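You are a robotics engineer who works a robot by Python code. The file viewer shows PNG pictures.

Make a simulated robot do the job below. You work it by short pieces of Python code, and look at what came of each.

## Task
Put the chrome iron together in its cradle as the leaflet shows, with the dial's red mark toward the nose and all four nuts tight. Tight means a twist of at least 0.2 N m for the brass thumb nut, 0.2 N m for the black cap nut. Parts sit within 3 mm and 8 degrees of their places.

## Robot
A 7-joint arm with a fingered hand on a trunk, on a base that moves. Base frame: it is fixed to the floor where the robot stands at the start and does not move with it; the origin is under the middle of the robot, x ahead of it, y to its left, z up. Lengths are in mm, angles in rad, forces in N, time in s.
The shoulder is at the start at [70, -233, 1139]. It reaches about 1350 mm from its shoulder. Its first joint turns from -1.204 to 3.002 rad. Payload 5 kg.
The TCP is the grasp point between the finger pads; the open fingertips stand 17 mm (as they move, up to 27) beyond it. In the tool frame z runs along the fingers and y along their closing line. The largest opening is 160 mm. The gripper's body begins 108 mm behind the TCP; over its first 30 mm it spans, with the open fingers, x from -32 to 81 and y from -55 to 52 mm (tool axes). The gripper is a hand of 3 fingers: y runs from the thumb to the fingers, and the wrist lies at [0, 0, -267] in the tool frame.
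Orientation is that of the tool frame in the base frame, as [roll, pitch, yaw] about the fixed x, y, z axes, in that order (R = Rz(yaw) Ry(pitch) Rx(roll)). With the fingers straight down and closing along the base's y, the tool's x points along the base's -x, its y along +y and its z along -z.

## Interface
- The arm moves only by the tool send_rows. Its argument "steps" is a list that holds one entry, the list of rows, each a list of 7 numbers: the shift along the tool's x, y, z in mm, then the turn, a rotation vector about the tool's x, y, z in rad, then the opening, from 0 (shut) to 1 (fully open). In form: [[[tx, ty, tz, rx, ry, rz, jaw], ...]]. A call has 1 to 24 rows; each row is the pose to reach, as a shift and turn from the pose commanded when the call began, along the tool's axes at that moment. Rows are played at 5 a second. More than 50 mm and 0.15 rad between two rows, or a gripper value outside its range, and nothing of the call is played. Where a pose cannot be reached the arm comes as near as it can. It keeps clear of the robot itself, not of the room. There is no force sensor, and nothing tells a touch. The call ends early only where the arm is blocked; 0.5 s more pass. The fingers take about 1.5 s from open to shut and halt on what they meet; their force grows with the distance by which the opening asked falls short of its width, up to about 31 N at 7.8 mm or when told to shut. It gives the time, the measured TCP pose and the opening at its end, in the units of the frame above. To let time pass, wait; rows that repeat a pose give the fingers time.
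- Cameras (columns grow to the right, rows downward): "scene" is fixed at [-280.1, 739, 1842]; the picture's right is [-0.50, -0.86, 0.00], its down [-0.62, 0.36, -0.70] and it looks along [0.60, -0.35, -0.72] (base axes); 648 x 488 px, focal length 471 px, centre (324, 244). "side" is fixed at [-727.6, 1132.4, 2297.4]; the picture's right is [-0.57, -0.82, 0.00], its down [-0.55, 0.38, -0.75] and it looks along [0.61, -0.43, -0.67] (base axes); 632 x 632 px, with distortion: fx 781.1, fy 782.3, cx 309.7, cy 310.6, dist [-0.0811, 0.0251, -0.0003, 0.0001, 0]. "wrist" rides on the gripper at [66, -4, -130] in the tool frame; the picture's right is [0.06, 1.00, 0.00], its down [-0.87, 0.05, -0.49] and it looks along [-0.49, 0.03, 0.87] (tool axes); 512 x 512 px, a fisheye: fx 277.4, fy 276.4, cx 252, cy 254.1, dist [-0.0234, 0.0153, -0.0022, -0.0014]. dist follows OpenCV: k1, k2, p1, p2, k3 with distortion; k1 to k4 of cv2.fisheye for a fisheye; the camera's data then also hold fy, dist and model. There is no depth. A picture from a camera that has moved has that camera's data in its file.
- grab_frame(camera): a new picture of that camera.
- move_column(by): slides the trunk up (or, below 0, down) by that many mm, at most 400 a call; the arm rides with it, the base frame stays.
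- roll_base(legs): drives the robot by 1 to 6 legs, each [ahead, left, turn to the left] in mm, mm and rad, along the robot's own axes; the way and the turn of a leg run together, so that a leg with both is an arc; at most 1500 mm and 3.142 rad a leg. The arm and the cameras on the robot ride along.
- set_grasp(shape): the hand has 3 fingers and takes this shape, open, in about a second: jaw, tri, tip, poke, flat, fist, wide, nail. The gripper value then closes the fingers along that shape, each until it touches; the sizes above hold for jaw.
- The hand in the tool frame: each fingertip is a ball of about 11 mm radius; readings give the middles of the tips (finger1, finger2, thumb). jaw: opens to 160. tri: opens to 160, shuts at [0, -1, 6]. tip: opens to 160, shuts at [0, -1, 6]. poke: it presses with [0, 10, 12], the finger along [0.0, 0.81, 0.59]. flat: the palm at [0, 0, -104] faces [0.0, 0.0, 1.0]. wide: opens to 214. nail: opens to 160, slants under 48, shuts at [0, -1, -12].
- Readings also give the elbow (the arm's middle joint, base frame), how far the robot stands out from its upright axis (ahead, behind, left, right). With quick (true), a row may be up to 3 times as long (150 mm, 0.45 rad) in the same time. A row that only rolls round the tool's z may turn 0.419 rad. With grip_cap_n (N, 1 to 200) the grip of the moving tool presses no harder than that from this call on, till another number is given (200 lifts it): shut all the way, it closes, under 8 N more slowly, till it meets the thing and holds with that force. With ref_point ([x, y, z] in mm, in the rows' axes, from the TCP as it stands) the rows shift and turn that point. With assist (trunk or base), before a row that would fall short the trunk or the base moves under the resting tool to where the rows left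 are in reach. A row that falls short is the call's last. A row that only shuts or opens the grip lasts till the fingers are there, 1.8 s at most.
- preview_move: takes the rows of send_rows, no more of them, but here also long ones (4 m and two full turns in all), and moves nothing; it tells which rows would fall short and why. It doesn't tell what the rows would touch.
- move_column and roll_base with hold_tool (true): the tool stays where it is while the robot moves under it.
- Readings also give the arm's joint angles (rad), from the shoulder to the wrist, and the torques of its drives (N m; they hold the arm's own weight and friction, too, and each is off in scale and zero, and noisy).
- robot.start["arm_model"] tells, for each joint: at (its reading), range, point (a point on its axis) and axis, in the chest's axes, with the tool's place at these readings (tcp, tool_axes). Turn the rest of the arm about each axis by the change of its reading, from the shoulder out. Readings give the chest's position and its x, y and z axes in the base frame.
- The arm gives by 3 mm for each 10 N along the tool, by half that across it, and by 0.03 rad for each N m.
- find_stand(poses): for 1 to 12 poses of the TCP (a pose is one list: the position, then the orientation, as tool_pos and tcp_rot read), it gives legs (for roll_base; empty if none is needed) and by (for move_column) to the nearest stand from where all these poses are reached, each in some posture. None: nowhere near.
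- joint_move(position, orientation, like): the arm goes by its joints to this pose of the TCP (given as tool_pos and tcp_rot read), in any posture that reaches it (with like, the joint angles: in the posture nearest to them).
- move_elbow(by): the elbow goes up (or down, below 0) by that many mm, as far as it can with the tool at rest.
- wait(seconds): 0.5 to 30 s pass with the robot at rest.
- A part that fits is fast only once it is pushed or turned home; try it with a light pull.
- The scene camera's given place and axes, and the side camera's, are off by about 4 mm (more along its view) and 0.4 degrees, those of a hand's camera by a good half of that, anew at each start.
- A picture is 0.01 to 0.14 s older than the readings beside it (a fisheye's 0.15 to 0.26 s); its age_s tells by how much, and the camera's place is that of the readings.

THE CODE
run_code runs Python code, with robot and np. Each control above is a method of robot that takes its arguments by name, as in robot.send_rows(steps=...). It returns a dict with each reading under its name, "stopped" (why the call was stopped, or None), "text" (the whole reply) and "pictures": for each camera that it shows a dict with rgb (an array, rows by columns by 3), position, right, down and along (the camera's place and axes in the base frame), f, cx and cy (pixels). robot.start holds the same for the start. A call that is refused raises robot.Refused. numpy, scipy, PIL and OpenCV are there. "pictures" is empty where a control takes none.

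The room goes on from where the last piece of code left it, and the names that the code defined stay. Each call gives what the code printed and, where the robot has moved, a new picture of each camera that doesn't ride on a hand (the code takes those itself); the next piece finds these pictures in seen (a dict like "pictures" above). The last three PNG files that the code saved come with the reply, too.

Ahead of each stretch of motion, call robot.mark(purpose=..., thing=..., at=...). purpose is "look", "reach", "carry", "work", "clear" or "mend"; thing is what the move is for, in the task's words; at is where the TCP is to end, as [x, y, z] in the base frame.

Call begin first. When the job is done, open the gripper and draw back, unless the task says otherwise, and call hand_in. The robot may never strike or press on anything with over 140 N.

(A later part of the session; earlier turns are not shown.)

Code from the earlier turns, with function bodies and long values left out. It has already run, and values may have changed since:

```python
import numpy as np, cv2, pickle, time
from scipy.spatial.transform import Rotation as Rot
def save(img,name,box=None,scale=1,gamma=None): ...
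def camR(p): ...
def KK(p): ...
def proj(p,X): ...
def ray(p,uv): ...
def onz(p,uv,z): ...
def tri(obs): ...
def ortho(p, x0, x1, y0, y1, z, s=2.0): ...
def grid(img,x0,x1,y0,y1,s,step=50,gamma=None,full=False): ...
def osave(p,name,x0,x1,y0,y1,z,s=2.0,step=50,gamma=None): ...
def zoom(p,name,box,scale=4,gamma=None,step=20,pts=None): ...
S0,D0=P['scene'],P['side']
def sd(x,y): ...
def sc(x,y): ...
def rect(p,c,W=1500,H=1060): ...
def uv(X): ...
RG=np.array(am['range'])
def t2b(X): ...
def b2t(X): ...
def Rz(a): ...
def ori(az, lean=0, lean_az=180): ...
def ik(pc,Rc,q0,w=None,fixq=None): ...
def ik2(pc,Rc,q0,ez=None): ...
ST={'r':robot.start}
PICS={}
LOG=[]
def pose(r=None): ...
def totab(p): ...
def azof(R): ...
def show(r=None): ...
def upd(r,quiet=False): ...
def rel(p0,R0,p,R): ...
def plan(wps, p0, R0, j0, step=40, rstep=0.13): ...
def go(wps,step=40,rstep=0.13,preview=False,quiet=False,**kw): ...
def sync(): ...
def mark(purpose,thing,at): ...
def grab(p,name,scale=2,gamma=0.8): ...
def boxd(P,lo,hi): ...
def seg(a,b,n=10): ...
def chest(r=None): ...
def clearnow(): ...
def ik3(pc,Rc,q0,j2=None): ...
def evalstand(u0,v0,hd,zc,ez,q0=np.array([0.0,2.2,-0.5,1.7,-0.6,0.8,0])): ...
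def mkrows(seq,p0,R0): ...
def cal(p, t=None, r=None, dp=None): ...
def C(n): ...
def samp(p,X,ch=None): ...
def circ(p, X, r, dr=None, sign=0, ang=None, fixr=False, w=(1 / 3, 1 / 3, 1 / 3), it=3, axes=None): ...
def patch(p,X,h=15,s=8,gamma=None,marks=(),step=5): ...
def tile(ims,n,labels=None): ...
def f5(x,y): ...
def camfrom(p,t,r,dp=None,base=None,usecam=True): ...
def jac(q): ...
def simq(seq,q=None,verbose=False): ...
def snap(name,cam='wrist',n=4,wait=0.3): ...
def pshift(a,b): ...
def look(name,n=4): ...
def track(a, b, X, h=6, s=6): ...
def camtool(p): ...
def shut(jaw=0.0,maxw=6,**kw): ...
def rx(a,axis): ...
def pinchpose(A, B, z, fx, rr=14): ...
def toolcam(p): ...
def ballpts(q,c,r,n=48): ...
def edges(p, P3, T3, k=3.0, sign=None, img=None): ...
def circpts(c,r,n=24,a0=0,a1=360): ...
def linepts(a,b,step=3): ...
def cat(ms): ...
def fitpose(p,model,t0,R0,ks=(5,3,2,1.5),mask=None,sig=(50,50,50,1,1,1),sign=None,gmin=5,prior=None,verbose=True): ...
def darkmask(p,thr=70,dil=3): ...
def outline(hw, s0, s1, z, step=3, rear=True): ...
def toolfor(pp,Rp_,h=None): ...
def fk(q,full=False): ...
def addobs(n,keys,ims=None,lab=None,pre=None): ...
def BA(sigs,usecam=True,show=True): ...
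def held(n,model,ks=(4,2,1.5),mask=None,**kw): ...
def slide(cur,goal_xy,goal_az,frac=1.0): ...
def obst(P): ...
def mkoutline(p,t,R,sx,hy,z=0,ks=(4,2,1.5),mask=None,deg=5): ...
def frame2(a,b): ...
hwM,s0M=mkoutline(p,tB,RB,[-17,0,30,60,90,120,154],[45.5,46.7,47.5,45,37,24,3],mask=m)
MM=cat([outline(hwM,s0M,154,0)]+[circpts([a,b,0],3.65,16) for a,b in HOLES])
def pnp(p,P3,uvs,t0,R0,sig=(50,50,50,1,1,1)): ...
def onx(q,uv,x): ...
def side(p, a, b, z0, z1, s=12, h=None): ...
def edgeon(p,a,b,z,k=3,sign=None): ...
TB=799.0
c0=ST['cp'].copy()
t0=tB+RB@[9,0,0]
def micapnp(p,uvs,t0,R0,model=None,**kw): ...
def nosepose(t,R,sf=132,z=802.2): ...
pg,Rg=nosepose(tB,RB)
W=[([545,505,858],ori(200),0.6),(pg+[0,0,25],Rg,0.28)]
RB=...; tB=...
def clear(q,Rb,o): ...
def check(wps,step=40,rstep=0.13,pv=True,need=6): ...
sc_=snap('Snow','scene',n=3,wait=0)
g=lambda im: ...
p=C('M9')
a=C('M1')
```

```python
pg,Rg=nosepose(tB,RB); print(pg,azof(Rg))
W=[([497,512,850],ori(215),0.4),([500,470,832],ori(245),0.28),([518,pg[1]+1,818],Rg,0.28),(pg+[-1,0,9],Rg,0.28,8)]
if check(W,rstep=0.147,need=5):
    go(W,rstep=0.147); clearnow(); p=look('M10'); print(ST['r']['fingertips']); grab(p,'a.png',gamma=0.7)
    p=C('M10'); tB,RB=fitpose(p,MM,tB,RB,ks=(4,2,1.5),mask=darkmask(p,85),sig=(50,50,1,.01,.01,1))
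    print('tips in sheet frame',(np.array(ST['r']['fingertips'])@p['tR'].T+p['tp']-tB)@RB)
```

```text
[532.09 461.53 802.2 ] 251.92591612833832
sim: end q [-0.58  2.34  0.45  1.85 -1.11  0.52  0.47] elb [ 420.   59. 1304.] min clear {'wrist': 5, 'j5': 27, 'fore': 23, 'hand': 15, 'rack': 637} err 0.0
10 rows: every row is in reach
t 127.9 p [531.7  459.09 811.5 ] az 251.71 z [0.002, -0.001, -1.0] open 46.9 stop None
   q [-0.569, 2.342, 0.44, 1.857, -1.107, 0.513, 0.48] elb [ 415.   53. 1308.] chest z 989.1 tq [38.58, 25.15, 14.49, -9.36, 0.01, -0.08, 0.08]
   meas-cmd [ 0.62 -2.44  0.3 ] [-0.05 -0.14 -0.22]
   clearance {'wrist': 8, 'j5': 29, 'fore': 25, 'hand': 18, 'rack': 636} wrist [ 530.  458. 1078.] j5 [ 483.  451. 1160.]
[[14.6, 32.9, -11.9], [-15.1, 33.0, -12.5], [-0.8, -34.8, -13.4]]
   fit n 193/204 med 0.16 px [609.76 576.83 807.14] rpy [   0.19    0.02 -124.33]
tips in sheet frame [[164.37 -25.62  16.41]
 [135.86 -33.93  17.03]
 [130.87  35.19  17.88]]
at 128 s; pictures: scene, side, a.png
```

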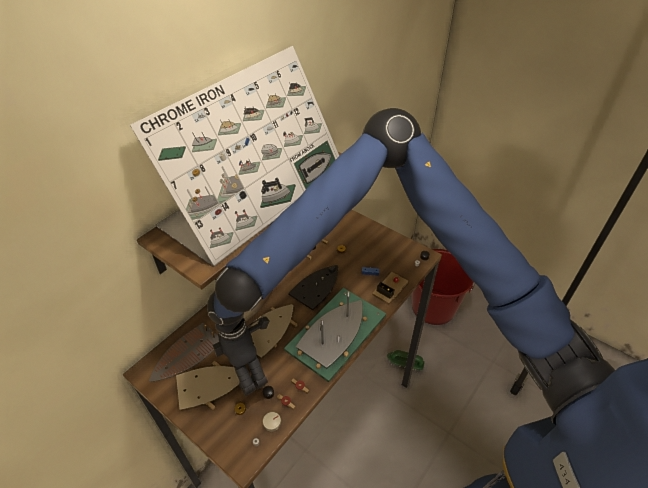

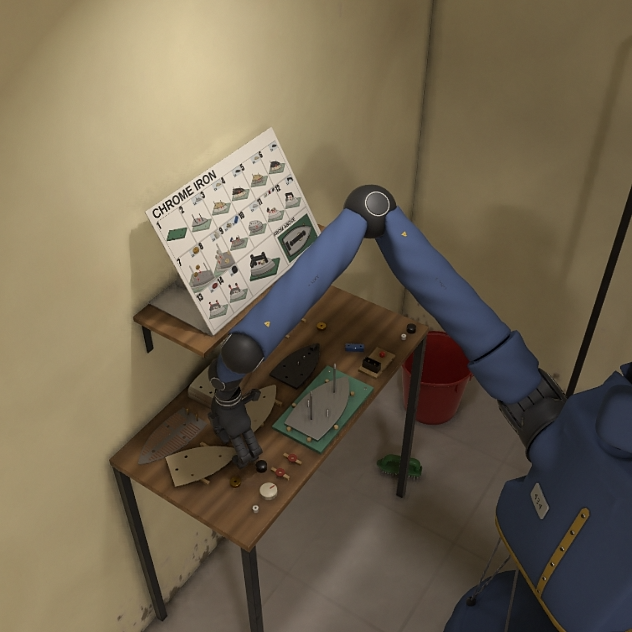

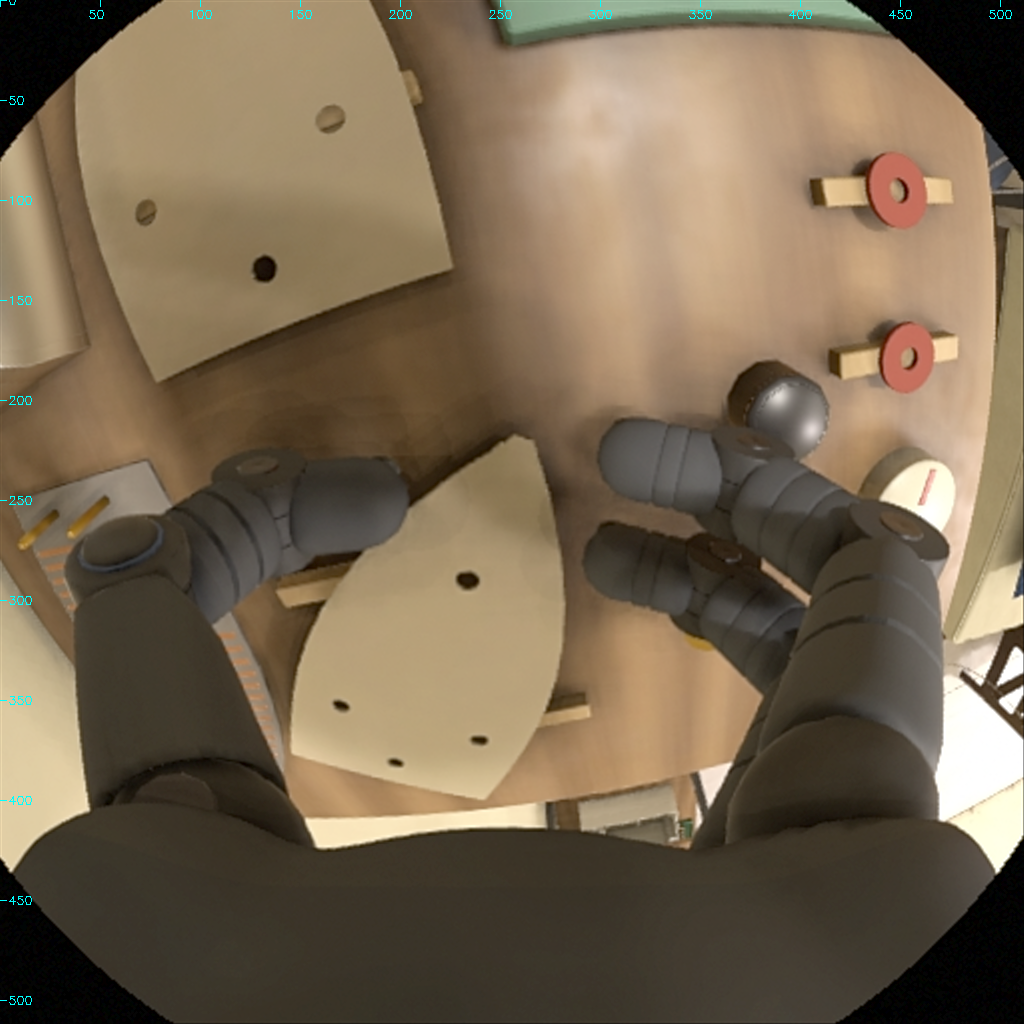

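```python
import inspect
show(); clearnow(); print(ST['cp'],pg,tB,azof(RB),ST['r']['fingertips'])
p=snap('n0',wait=0); grab(p,'a.png',2,0.8)
ps=snap('s0','scene',wait=0); zoom(ps,'b.png',(150,60,520,340),3,0.8,step=50)
pd=snap('d0','side',wait=0); zoom(pd,'c.png',(150,130,500,430),3,0.8,step=50)
```

```text
t 128.4 p [531.7  459.09 811.6 ] az 251.71 z [0.002, -0.001, -1.0] open 46.9 stop None
   q [-0.569, 2.342, 0.44, 1.857, -1.107, 0.513, 0.482] elb [ 415.   53. 1308.] chest z 989.1 tq [37.86, 25.38, 14.81, -9.09, -0.02, -0.08, 0.11]
   clearance {'wrist': 8, 'j5': 29, 'fore': 25, 'hand': 18, 'rack': 636} wrist [ 529.  458. 1078.] j5 [ 483.  451. 1160.]
[531.09 461.53 811.2 ] [532.09 461.53 802.2 ] [609.76 576.83 807.14] 235.67145799617978 [[14.6, 32.9, -11.9], [-15.1, 33.0, -12.5], [-0.8, -34.8, -13.4]]
at 128 s; pictures: a.png, b.png, c.png
```

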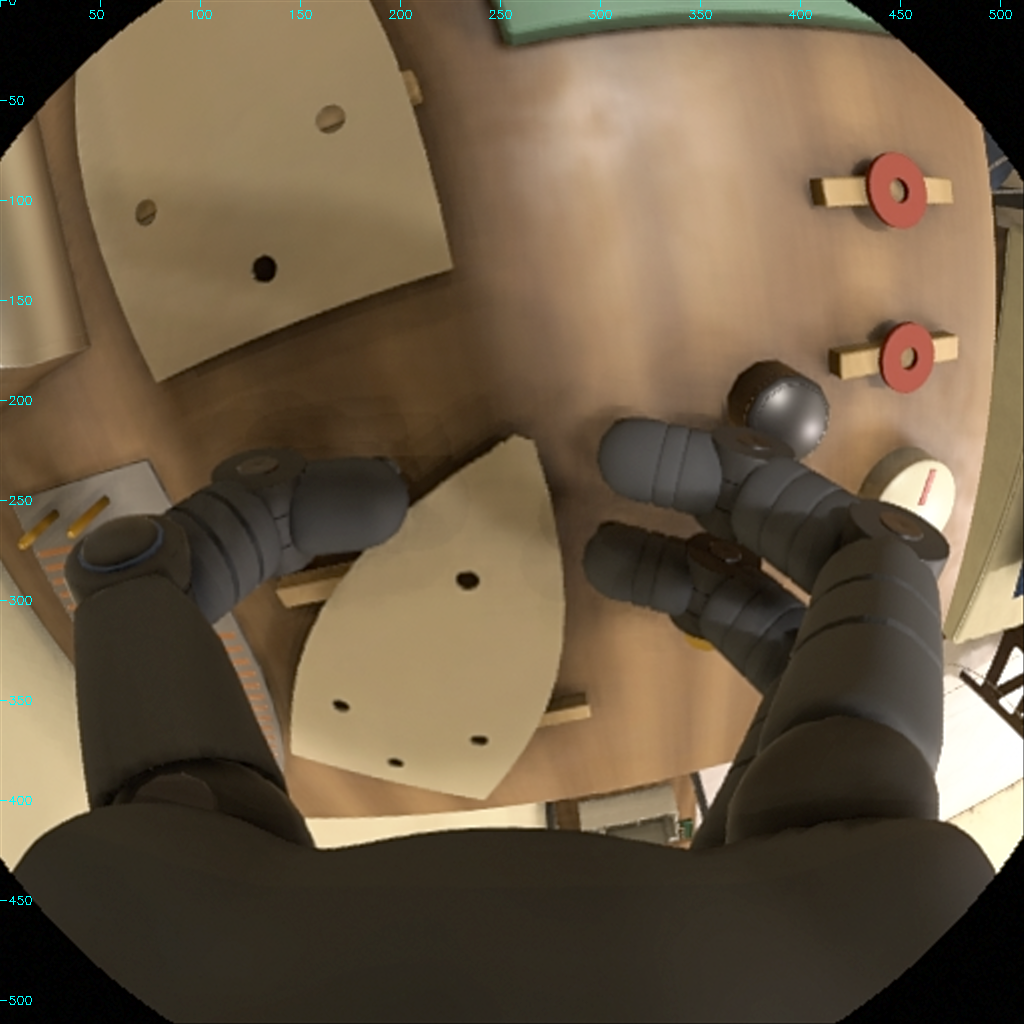

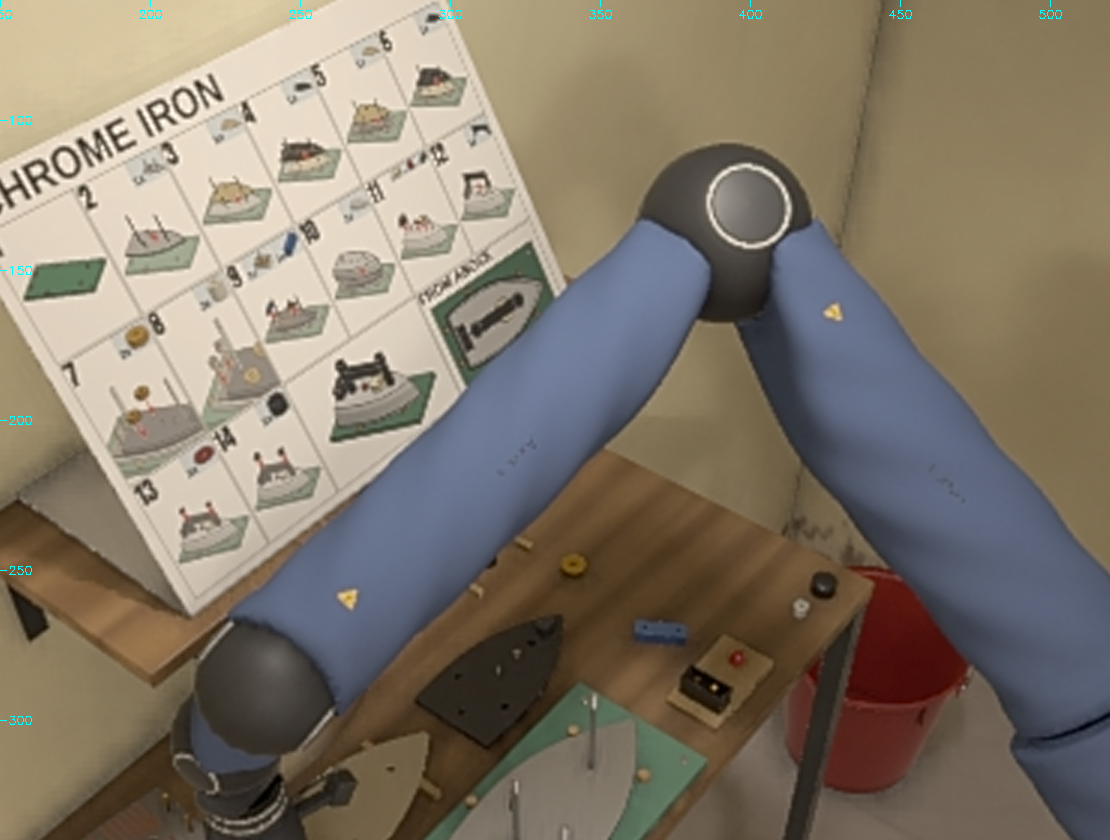

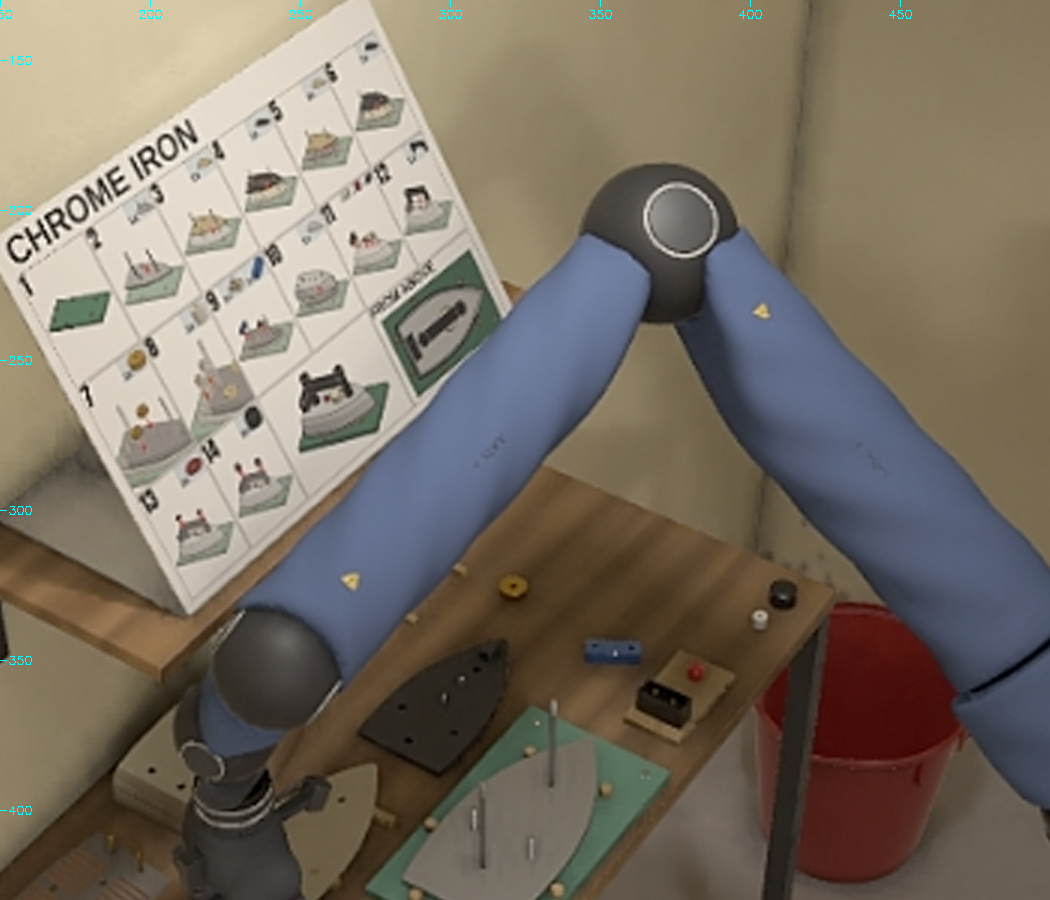

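```python
mark('reach','mica sheet',pg)
go([(pg+[0.3,1.5,0],None,None)],step=10)
p=look('n1'); grab(p,'a.png',2,0.8); print(ST['r']['fingertips'])
```

```text
t 128.9 p [531.07 461.05 802.5 ] az 251.77 z [0.002, -0.001, -1.0] open 47.2 stop None
   q [-0.583, 2.342, 0.442, 1.859, -1.098, 0.503, 0.487] elb [ 416.   60. 1308.] chest z 989.1 tq [40.28, 24.62, 14.96, -8.86, 0.07, -0.02, 0.19]
   meas-cmd [-1.32 -1.98  0.3 ] [-0.05 -0.14 -0.16]
[[14.6, 32.9, -11.9], [-15.1, 33.0, -12.5], [-0.8, -34.8, -13.4]]
at 129 s; pictures: scene, side, a.png
```

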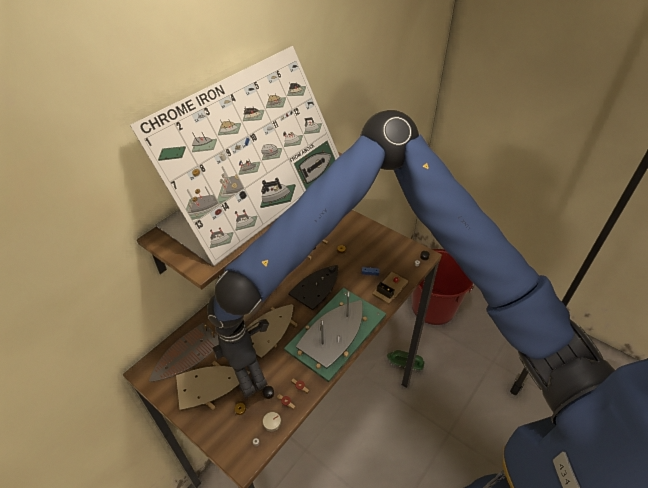

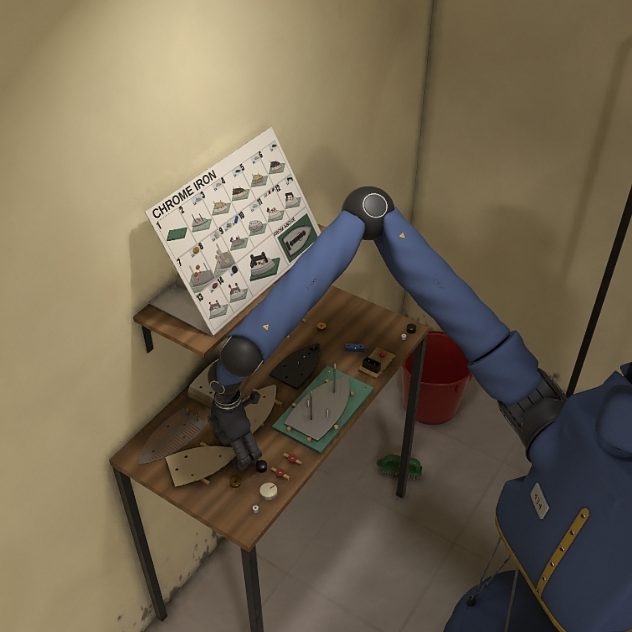

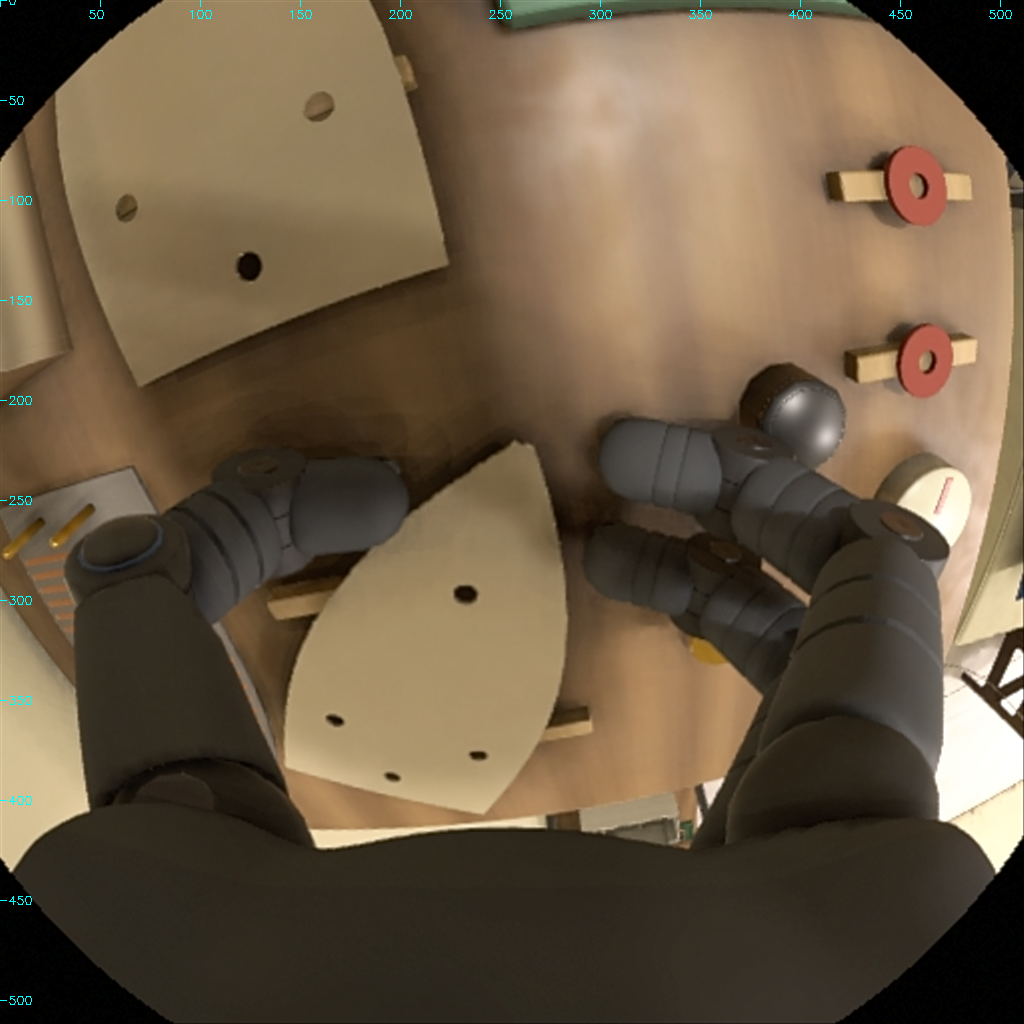

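```python
mark('reach','mica sheet',ST['cp'])
shut(0.125,grip_cap_n=5)
p=look('n2'); grab(p,'a.png',2,0.8); show()
t,R=fitpose(C('n2'),MM,tB,RB,mask=darkmask(p,85))
```

```text
shut [24.9, 23.5, 21.9, 21.2, 20.4, 20.5] [[15.4, 19.5, -12.9], [-14.5, 21.7, -12.5], [0.7, -20.9, -13.8]] tq [37.95, 25.37, 13.58, -9.63, 0.0, -0.24, 0.12]
t 134.1 p [531.46 460.69 802.8 ] az 251.77 z [0.003, 0.001, -1.0] open 19.1 stop None
   q [-0.581, 2.342, 0.44, 1.859, -1.098, 0.503, 0.485] elb [ 417.   60. 1307.] chest z 989.1 tq [37.76, 24.24, 13.72, -9.08, 0.02, -0.4, 0.23]
   fit n 166/204 med 0.14 px [614.87 583.03 807.36] rpy [   0.07    0.2  -125.28]
at 134 s; pictures: scene, side, a.png
```

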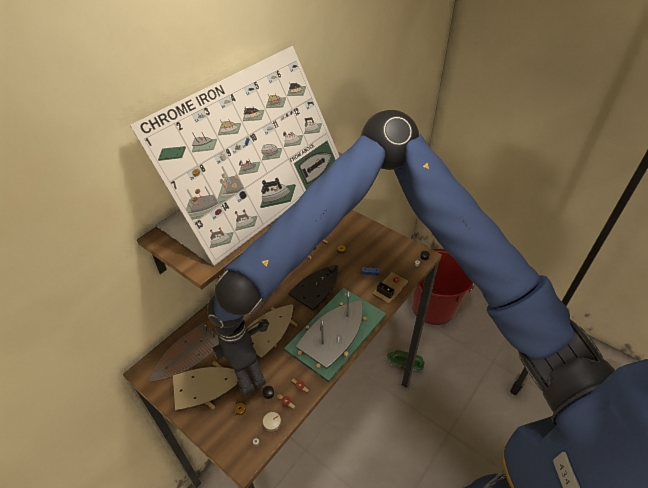

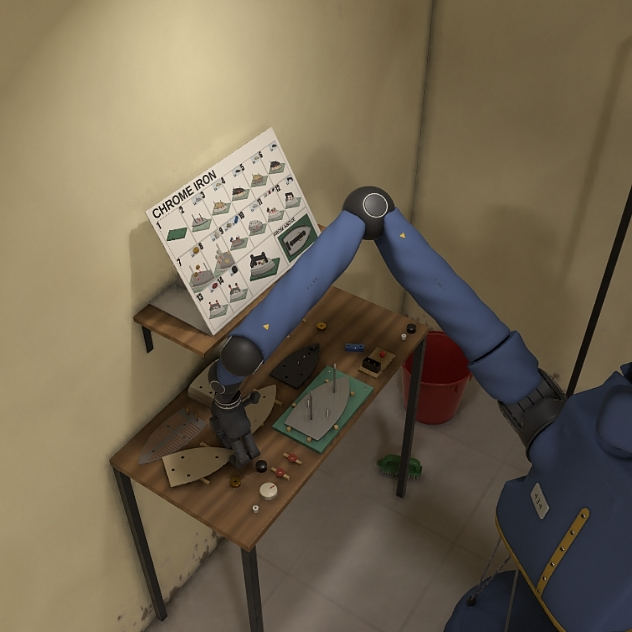

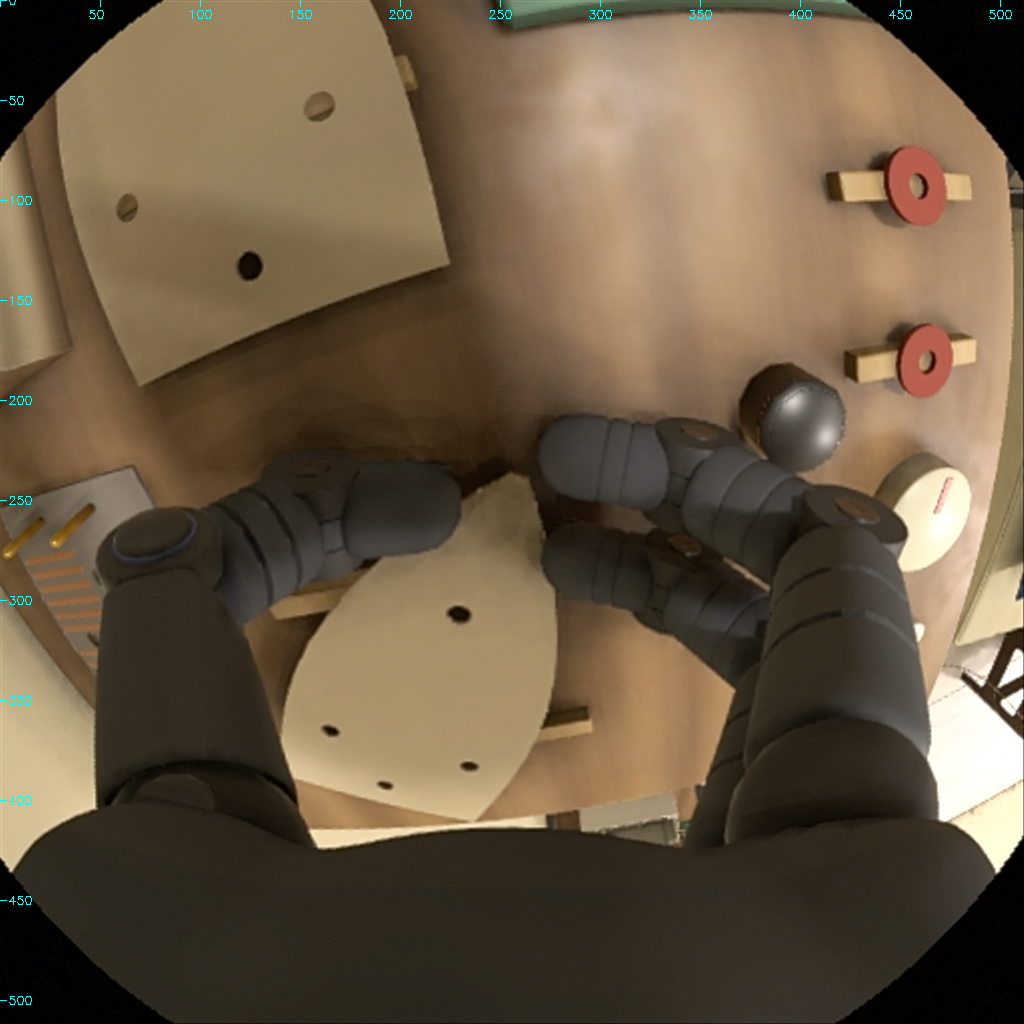

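```python
tB,RB=t,R
r=ST['r']; print({k:v for k,v in r.items() if k not in('pictures','text')})
print(RG)
Rb,o=chest(); print(o,azof(Rb))
p_,R_,ps,ax=fk(r['joint angles'],True); print((ps@Rb.T+o).round()); print((ax@Rb.T).round(2))
print([(s,round(float(hwM(s)),1)) for s in range(-16,156,10)])
ss=np.linspace(-16.5,155,400); w=np.array([hwM(s) for s in ss]); print('com',(ss*w).sum()/w.sum(),'area',2*w.mean()*171.5)
grab(seen['side'] if False else PICS['d0'],'a.png',1.6,0.7)
```

```text
{'stopped': None, 'clock': 134.1, 'tool_pos': [328.9, 621.7, 802.8], 'tcp_rot': [-3.139, 0.002, -1.519], 'opening': 19.1, 'shape': 'nail', 'fingertips': [[15.4, 19.5, -12.9], [-15.1, 22.4, -11.3], [-0.2, -21.1, -12.8]], 'joint angles': [-0.581, 2.342, 0.44, 1.859, -1.098, 0.503, 0.485], 'joint torques': [37.76, 24.24, 13.72, -9.08, 0.02, -0.4, 0.23], 'elbow': [366.7, 206.6, 1307.0], 'trunk travel left (down, up)': [-379.0, 561.0], 'robot x, y, heading': [-317.7, 66.0, 1.301], 'stands out': [773.0, 280.0, 280.0, 733.0], 'chest position': [-313.8, 64.2, 989.1], 'chest axes': [[0.2655, 0.9641, -0.0034], [-0.9641, 0.2655, 0.0048], [0.0055, 0.002, 1.0]]}
[[-1.15  2.97]
 [-0.4   2.57]
 [-2.57  2.57]
 [ 0.03  2.51]
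 [-1.47  1.47]
 [-2.01  2.01]
 [-3.    3.  ]]
[-269.35  173.33  989.1 ] 53.403169810170915
[[-118.  143.  990.]
 [ -47.   91.  990.]
 [  88.   70. 1088.]
 [ 416.   58. 1308.]
 [ 479.  451. 1158.]
 [ 524.  459. 1076.]
 [ 525.  459. 1021.]]
[[ 0.8  -0.6   0.  ]
 [-0.5  -0.67  0.55]
 [ 0.8  -0.12  0.58]
 [-0.51  0.38  0.78]
 [ 0.86  0.15  0.49]
 [-0.17  0.99  0.  ]
 [ 0.01  0.   -1.  ]]
[(-16, 45.4), (-6, 45.9), (4, 46.5), (14, 46.9), (24, 47.2), (34, 47.2), (44, 46.7), (54, 45.8), (64, 44.4), (74, 42.4), (84, 39.8), (94, 36.6), (104, 32.7), (114, 28.2), (124, 23.0), (134, 17.2), (144, 10.6), (154, 3.3)]
com 53.867219551645064 area 12563.503292675445
at 134 s; pictures: a.png
```

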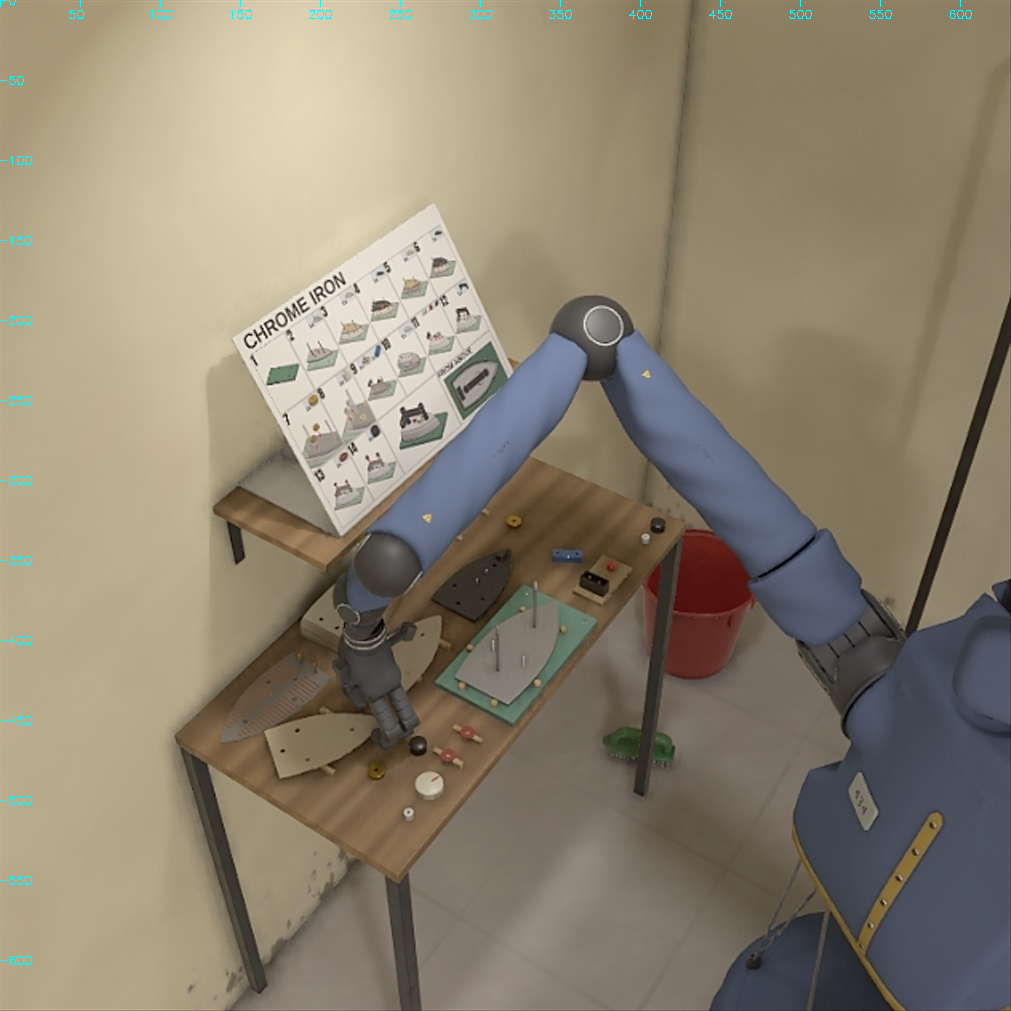

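```python
def ikall(P_,R_,dz=0,n=60,seed=0,Rb_o=None):
    Rb,o=chest(); q0=np.array(ST['r']['joint angles']); p,R=fk(q0); o=o+pose()[0]-(Rb@p+o)
    if Rb_o is not None: Rb,o=Rb_o
    o=o+[0,0,dz]
    pc=Rb.T@(P_-o); Rc=Rb.T@R_; rng=np.random.default_rng(seed); out=[]
    for k in range(n):
        q=RG[:,0]+(RG[:,1]-RG[:,0])*rng.uniform(.1,.9,7)
        for it in range(40):
            p,R,J=jac(q); e=np.r_[(pc-p)/1000,Rot.from_matrix(Rc@R.T).as_rotvec()]
            if np.linalg.norm(e)<2e-4: break
            dq=J.T@np.linalg.solve(J@J.T+1e-4*np.eye(6),e); dq*=min(1,0.6/np.abs(dq).max())
            q=np.clip(q+dq,RG[:,0]+.03,RG[:,1]-.03)
        else: continue
        c,ps=clear(q,Rb,o); out.append((min(c.values()),q,c,ps))
    return sorted(out,key=lambda x:-x[0])
def showik(out,m=4):
    fam={}
    for x in out: fam.setdefault((x[1][1]>1.57,x[1][2]>0),[]).append(x)
    for k,v in fam.items():
        for x in v[:m]: print('  ',k,x[1],{a:int(b) for a,b in x[2].items()},'elb',x[3][3].round())
c0=tB+RB@[69,0,0]; c0[2]=812; print(c0)
for P_,R_ in [(c0,ori(144.7)),(np.array([565,561,806.]),ori(180,4,90)),(np.array([680,555,806.]),ori(0))]:
  for dz in (0,350):
    print(P_,dz); showik(ikall(P_,R_,dz),2)
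```

```text
[575.01 526.7  812.  ]
[575.01 526.7  812.  ] 0
   (np.True_, np.True_) [-0.71  2.42  0.52  1.65 -1.12  0.57  2.28] {'wrist': 16, 'j5': 5, 'fore': 1, 'hand': 26, 'rack': 659} elb [ 428.  129. 1291.]
   (np.True_, np.True_) [-0.69  2.46  0.46  1.65 -1.06  0.6   2.3 ] {'wrist': 16, 'j5': 5, 'fore': 1, 'hand': 26, 'rack': 660} elb [ 418.  136. 1305.]
   (np.False_, np.False_) [ 2.39  0.75 -2.54  1.64 -1.2   0.54  2.25] {'wrist': 16, 'j5': 5, 'fore': -1, 'hand': 26, 'rack': 657} elb [ 440.  122. 1272.]
   (np.False_, np.False_) [ 2.23  0.86 -2.22  1.6  -1.44  0.41  2.18] {'wrist': 16, 'j5': 4, 'fore': -13, 'hand': 26, 'rack': 653} elb [ 476.  107. 1203.]
   (np.False_, np.True_) [ 2.   -0.31  1.83  1.6   1.44  0.41 -2.86] {'wrist': 16, 'j5': -24, 'fore': -28, 'hand': 26, 'rack': 799} elb [ 147.  574. 1203.]
   (np.False_, np.True_) [ 2.   -0.31  1.83  1.6   1.44  0.41 -2.86] {'wrist': 16, 'j5': -24, 'fore': -28, 'hand': 26, 'rack': 799} elb [ 147.  574. 1203.]
[575.01 526.7  812.  ] 350
   (np.False_, np.True_) [ 1.39 -0.32  1.63  1.48  1.44 -0.16 -2.75] {'wrist': 16, 'j5': 15, 'fore': 11, 'hand': 26, 'rack': 809} elb [ 162.  607. 1234.]
   (np.False_, np.True_) [ 1.39 -0.32  1.63  1.48  1.44 -0.16 -2.75] {'wrist': 16, 'j5': 15, 'fore': 11, 'hand': 26, 'rack': 809} elb [ 162.  607. 1234.]
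   (np.False_, np.False_) [ 1.83  0.82 -2.38  1.57 -0.95  0.18  2.28] {'wrist': 16, 'j5': 1, 'fore': -2, 'hand': 26, 'rack': 677} elb [ 509.  175. 1409.]
   (np.False_, np.False_) [ 1.89  0.77 -2.52  1.58 -0.85  0.22  2.33] {'wrist': 16, 'j5': 0, 'fore': -3, 'hand': 26, 'rack': 683} elb [ 501.  195. 1436.]
[565. 561. 806.] 0
   (np.True_, np.True_) [-0.77  2.53  0.52  1.58 -1.14  0.63  1.67] {'wrist': 63, 'j5': 58, 'fore': 28, 'hand': 73, 'rack': 677} elb [ 414.  192. 1297.]
   (np.True_, np.True_) [-0.79  2.52  0.56  1.57 -1.17  0.62  1.66] {'wrist': 63, 'j5': 59, 'fore': 26, 'hand': 73, 'rack': 676} elb [ 420.  189. 1290.]
   (np.False_, np.False_) [ 2.33  0.65 -2.54  1.56 -1.22  0.59  1.64] {'wrist': 63, 'j5': 59, 'fore': 23, 'hand': 73, 'rack': 675} elb [ 427.  185. 1279.]
   (np.False_, np.False_) [ 2.2   0.74 -2.27  1.53 -1.44  0.46  1.57] {'wrist': 63, 'j5': 60, 'fore': 5, 'hand': 73, 'rack': 671} elb [ 463.  169. 1220.]
   (np.False_, np.True_) [ 1.98 -0.34  1.85  1.53  1.44  0.46  2.91] {'wrist': 63, 'j5': 14, 'fore': 10, 'hand': 73, 'rack': 802} elb [ 133.  585. 1191.]
   (np.False_, np.True_) [ 1.98 -0.34  1.85  1.53  1.44  0.46  2.91] {'wrist': 63, 'j5': 14, 'fore': 10, 'hand': 73, 'rack': 802} elb [ 133.  585. 1191.]
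[565. 561. 806.] 350
   (np.False_, np.True_) [ 1.57 -0.32  1.94  1.45  1.19  0.11  2.93] {'wrist': 63, 'j5': 46, 'fore': 42, 'hand': 73, 'rack': 811} elb [ 167.  614. 1318.]
   (np.False_, np.True_) [ 1.58 -0.32  1.96  1.45  1.17  0.12  2.93] {'wrist': 63, 'j5': 45, 'fore': 41, 'hand': 73, 'rack': 811} elb [ 169.  613. 1323.]
   (np.False_, np.False_) [ 1.86  0.65 -2.54  1.5  -0.87  0.29  1.76] {'wrist': 63, 'j5': 52, 'fore': 31, 'hand': 73, 'rack': 702} elb [ 485.  259. 1436.]
   (np.False_, np.False_) [ 1.74  0.75 -2.27  1.47 -1.07  0.19  1.65] {'wrist': 63, 'j5': 55, 'fore': 24, 'hand': 73, 'rack': 691} elb [ 503.  222. 1383.]
[680. 555. 806.] 0
   (np.False_, np.True_) [ 1.97 -0.11  1.9   1.25  1.44  0.46 -0.17] {'wrist': 33, 'j5': -15, 'fore': -19, 'hand': 43, 'rack': 787} elb [ 249.  527. 1191.]
   (np.False_, np.True_) [ 1.97 -0.11  1.9   1.25  1.44  0.46 -0.17] {'wrist': 33, 'j5': -15, 'fore': -19, 'hand': 43, 'rack': 787} elb [ 249.  527. 1191.]
   (np.False_, np.False_) [ 2.25  0.68 -2.54  1.3  -1.23  0.62 -1.74] {'wrist': 34, 'j5': 31, 'fore': -35, 'hand': 44, 'rack': 677} elb [ 448.  188. 1241.]
   (np.False_, np.False_) [ 2.23  0.7  -2.48  1.29 -1.28  0.59 -1.76] {'wrist': 34, 'j5': 32, 'fore': -39, 'hand': 44, 'rack': 676} elb [ 454.  185. 1231.]
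[680. 555. 806.] 350
   (np.False_, np.True_) [ 1.42 -0.13  1.68  1.12  1.39 -0.08 -0.06] {'wrist': 33, 'j5': 29, 'fore': 25, 'hand': 43, 'rack': 797} elb [ 262.  557. 1244.]
   (np.False_, np.True_) [ 1.6  -0.08  2.05  1.19  1.13  0.2  -0.22] {'wrist': 33, 'j5': 8, 'fore': 4, 'hand': 43, 'rack': 795} elb [ 285.  549. 1334.]
   (np.False_, np.False_) [ 1.81  0.69 -2.54  1.26 -0.83  0.4  -1.57] {'wrist': 34, 'j5': 24, 'fore': -19, 'hand': 43, 'rack': 698} elb [ 494.  243. 1409.]
   (np.False_, np.False_) [ 1.8   0.69 -2.52  1.26 -0.84  0.4  -1.58] {'wrist': 34, 'j5': 24, 'fore': -20, 'hand': 43, 'rack': 698} elb [ 495.  242. 1407.]
at 134 s; pictures: none, as the robot has not moved
```

```python
azg=azof(RB)-90
Rh=ori(azg,8,azg); ph=c0+[0,0,24]
w=[(ST['cp']+[0,0,1],None,0.22),(ST['cp']+[-3,3,20],ori(245,4,180),0.3),(np.array([545,495,838.]),ori(200,9,165),0.6),(ph,Rh,1.0)]
if check(w,rstep=0.14):
    mark('reach','mica sheet',ph); go(w,rstep=0.14); clearnow()
    upd(robot.set_grasp(shape='wide')); ST['jaw']=1.0; print(ST['r']['fingertips'])
    p=look('n3'); grab(p,'a.png',2,0.8)
    t,R=fitpose(C('n3'),MM,tB,RB,mask=darkmask(p,85))
```

```text
sim: end q [-0.75  2.44  0.64  1.65 -1.31  0.46  2.26] elb [ 429.  145. 1287.] min clear {'wrist': 12, 'j5': 24, 'fore': 20, 'hand': 22, 'rack': 637} err 0.0
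15 rows: every row is in reach
t 138.4 p [575.79 524.91 837.  ] az 144.79 z [0.113, -0.082, -0.99] open 160.4 stop None
   q [-0.744, 2.435, 0.639, 1.653, -1.309, 0.454, 2.258] elb [ 421.  147. 1294.] chest z 988.6 tq [45.88, 18.6, 14.04, -9.82, -0.17, -0.28, 0.17]
   meas-cmd [ 0.77 -1.8   1.  ] [-0.09  0.03  0.05]
   clearance {'wrist': 23, 'j5': 52, 'fore': 38, 'hand': 33, 'rack': 663} wrist [ 544.  547. 1101.] j5 [ 493.  550. 1180.]
t 139.3 p [575.82 525.   837.  ] az 144.96 z [0.116, -0.082, -0.99] open 212.5 stop None
   q [-0.744, 2.435, 0.639, 1.655, -1.309, 0.454, 2.257] elb [ 421.  147. 1294.] chest z 988.6 tq [45.52, 19.13, 14.65, -9.8, -0.27, -0.32, 0.12]
[[15.4, 117.5, -11.1], [-14.4, 117.0, -11.3], [0.0, -119.5, -14.9]]
   fit n 204/204 med 0.20 px [615.47 583.88 807.7 ] rpy [   0.2    -0.26 -125.24]
at 140 s; pictures: scene, side, a.png
```

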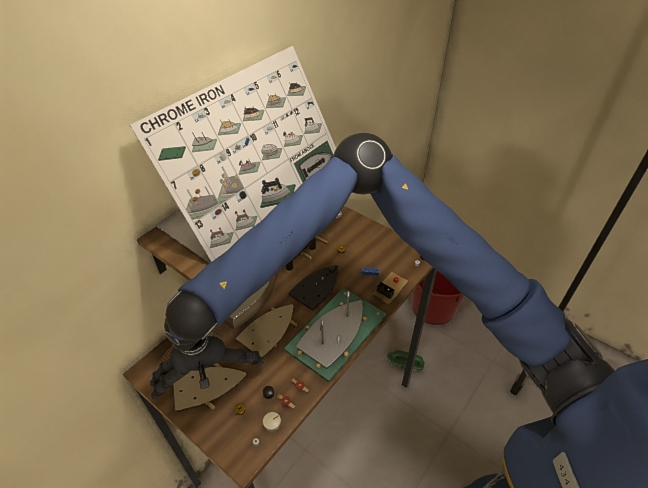

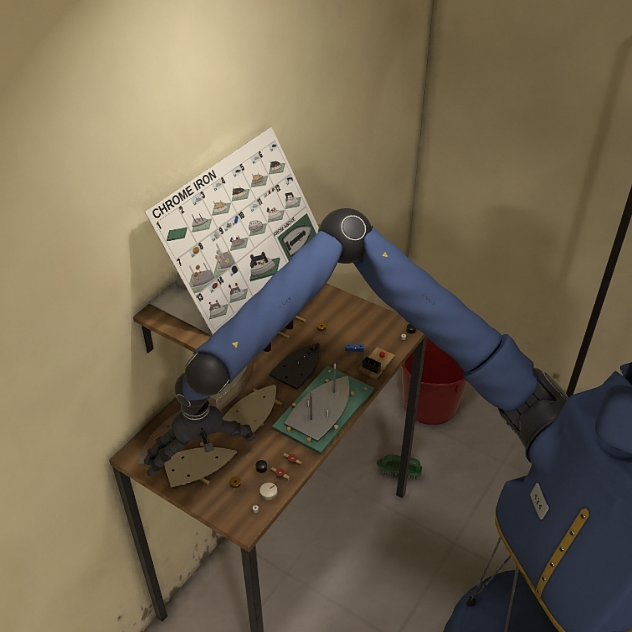

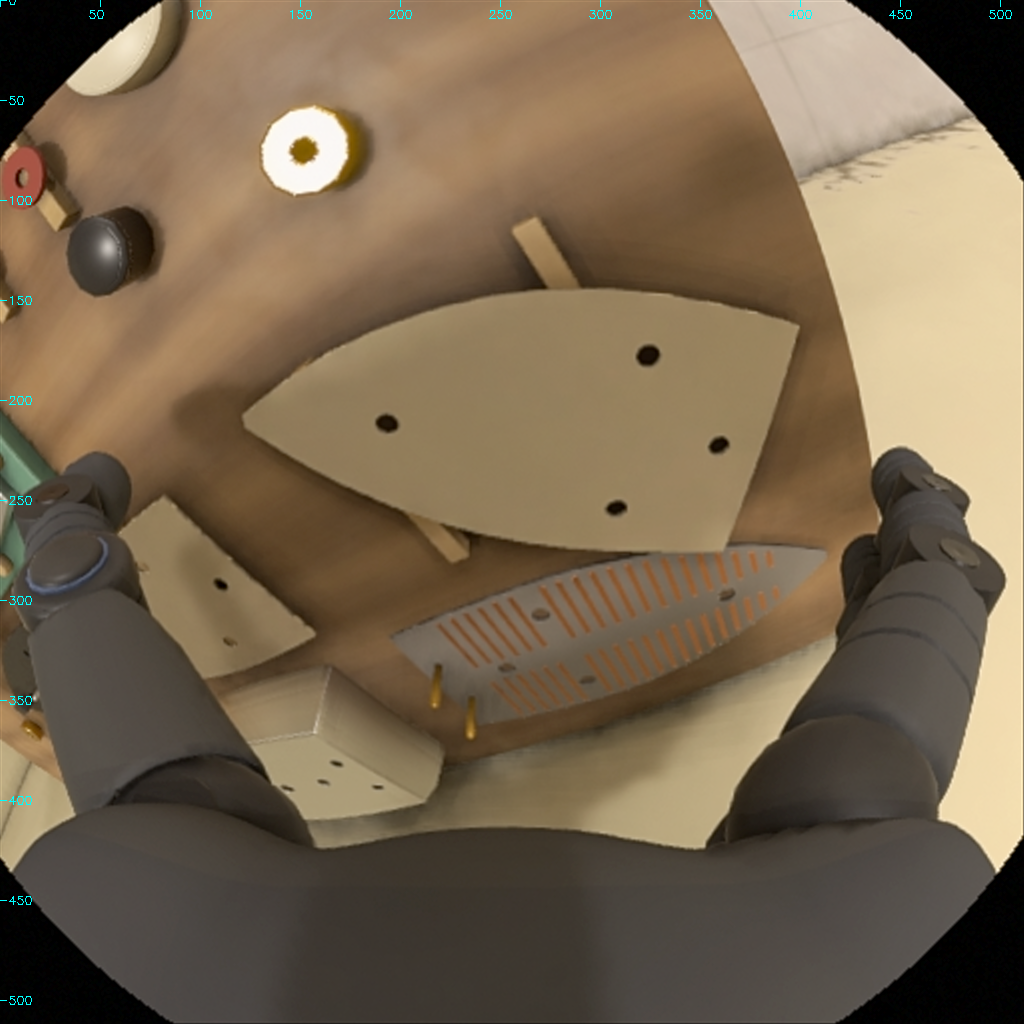

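```python
tB,RB=t,R
last=None
for L in LOG:
    if L.get('shape')=='wide':
        p_,R_=pose(L); tips=np.array(L['fingertips'])@R_.T+p_
        print(L['clock'],L['opening'],L['fingertips'],'z',tips[:,2].round(1),L['joint torques'][3:])
```

```text
107.0 175.6 [[15.1, 112.6, -9.2], [-15.5, 113.3, -9.3], [-0.2, -114.7, -11.6]] z [859.9 859.9 862.1] [-10.92, 0.0, -0.13, 0.12]
110.8 181.5 [[14.9, 98.5, 1.6], [-15.2, 98.9, 0.9], [0.3, -97.1, 0.3]] z [842.8 843.6 843.5] [-9.71, 0.12, 0.07, 0.2]
111.3 177.2 [[14.6, 99.0, 2.1], [-14.6, 98.0, 2.1], [0.2, -99.4, -0.1]] z [842.5 842.5 843.9] [-8.89, 0.17, 0.05, 0.1]
112.4 179.4 [[15.4, 100.2, 1.3], [-15.1, 100.2, 0.4], [0.0, -102.0, -1.1]] z [810.9 811.8 812.5] [-9.02, 0.04, -0.25, 0.18]
113.3 166.6 [[14.6, 92.0, 4.9], [-14.3, 91.8, 4.2], [-0.3, -99.8, -0.2]] z [810.8 811.5 814.2] [-8.39, -0.19, 0.07, 0.21]
113.8 162.5 [[14.6, 92.0, 4.9], [-14.3, 91.8, 4.2], [0.0, -97.1, 2.3]] z [811.1 811.8 812.1] [-8.14, -0.13, -0.01, 0.12]
114.3 159.2 [[14.6, 92.0, 4.9], [-14.3, 91.8, 4.2], [0.0, -97.1, 2.3]] z [810.9 811.6 812.3] [-8.83, -0.17, -0.08, 0.14]
114.8 159.2 [[14.6, 92.0, 4.9], [-14.3, 91.8, 4.2], [0.0, -97.1, 2.3]] z [810.9 811.6 812.3] [-8.46, -0.02, 0.07, 0.22]
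116.8 153.1 [[15.7, 80.7, 6.4], [-15.0, 82.9, 7.6], [0.5, -88.2, 5.4]] z [819.1 817.9 820.9] [-8.87, 0.14, -0.17, 0.22]
117.3 148.1 [[14.4, 78.4, 8.3], [-15.1, 79.5, 6.9], [0.1, -84.8, 7.1]] z [817.  818.4 819.4] [-8.71, 0.2, -0.16, 0.08]
119.4 188.9 [[15.1, 103.1, -2.6], [-14.3, 103.2, -2.2], [-0.3, -104.3, -3.5]] z [821.  820.6 821.3] [-9.39, 0.02, -0.04, 0.14]
119.9 188.7 [[15.1, 103.1, -2.6], [-14.3, 103.2, -2.2], [-0.3, -104.3, -3.5]] z [821.1 820.7 821.4] [-9.5, -0.04, -0.07, 0.12]
120.7 188.7 [[15.1, 103.1, -2.6], [-14.3, 103.2, -2.2], [-0.3, -104.3, -3.5]] z [856.  855.6 856.3] [-9.89, -0.01, 0.02, 0.09]
139.3 212.5 [[15.4, 117.5, -11.1], [-14.4, 117.0, -11.3], [0.0, -119.5, -14.9]] z [845.7 850.2 851.8] [-9.8, -0.27, -0.32, 0.12]
139.8 214.0 [[15.3, 119.5, -11.8], [-15.4, 119.3, -12.6], [0.0, -119.5, -14.9]] z [846.3 851.5 851.7] [-10.03, -0.36, -0.27, 0.15]
at 140 s; pictures: none, as the robot has not moved
```

```python
def tipsw(r=None):
    r=r or ST['r']; p_,R_=pose(r); return np.array(r['fingertips'])@R_.T+p_
def lenpose(t,R,zt,zf,lean=0,s0=-16.5,s1=155,rt=11,rf=10.3,tt=(0,-96,2.2),tf=(0,96,3.0)):
    # thumb at the nose, fingers at the rear edge; zt, zf: heights of the balls' middles
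    a=t+R@[s1+rt,0,0]; b=t+R@[s0-rf,0,0]; a[2]=zt; b[2]=zf
    y=(b-a)/np.linalg.norm(b-a); x=np.cross(y,[0,0,-1.]); x/=np.linalg.norm(x); z=np.cross(x,y)
    Rg=np.c_[x,y,z]@Rot.from_rotvec([0,np.radians(-lean),0]).as_matrix()
    d=np.array(tf)-tt; Rg=Rg@Rot.from_rotvec([-np.arctan2(d[2],d[1]),0,0]).as_matrix()
    return (a+b)/2-Rg@((np.array(tt)+tf)/2),Rg
pg,Rg=lenpose(tB,RB,812.9,813.0,4)
print(pg,azof(Rg),Rg[:,2],[(pg+Rg@x).round(1) for x in([0,-96,2.2],[15,96,3],[-15,96,3])])
w=[(pg+[0,0,8],Rg,0.86),(pg,Rg,0.845,8)]
if check(w):
    mark('reach','mica sheet',pg); go(w); clearnow()
    p=look('n4'); grab(p,'a.png',2,0.8)
    t,R=fitpose(C('n4'),MM,tB,RB,mask=darkmask(p,85)); print(((tipsw()-t)@R).round(1),tipsw()[:,2])
```

```text
[575.16 527.13 815.54] 144.75797679423434 [ 0.06 -0.04 -1.  ] [array([519.9, 448.6, 812.9]), array([618.5, 614.1, 812. ]), array([642.9, 596.8, 814. ])]
sim: end q [-0.77  2.39  0.65  1.65 -1.27  0.47  2.26] elb [ 443.  131. 1270.] min clear {'wrist': 17, 'j5': 25, 'fore': 11, 'hand': 27, 'rack': 660} err 0.0
2 rows: every row is in reach
t 140.7 p [574.38 524.05 815.9 ] az 144.84 z [0.063, -0.037, -0.997] open 186.4 stop None
   q [-0.761, 2.391, 0.648, 1.66, -1.265, 0.463, 2.258] elb [ 437.  127. 1277.] chest z 988.6 tq [45.38, 20.1, 14.81, -9.55, -0.05, -0.23, 0.13]
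   meas-cmd [-0.77 -3.08  0.36] [-0.02 -0.21  0.09]
   clearance {'wrist': 19, 'j5': 25, 'fore': 14, 'hand': 29, 'rack': 658} wrist [ 556.  534. 1082.] j5 [ 508.  533. 1163.]
   fit n 204/204 med 0.18 px [615.28 582.9  806.45] rpy [   0.14   -0.21 -125.32]
[[-29.2 -14.4   8.6]
 [-29.6  15.6  10.9]
 [175.5   1.1  10.2]] [814.86 817.26 817.34]
at 141 s; pictures: scene, side, a.png
```

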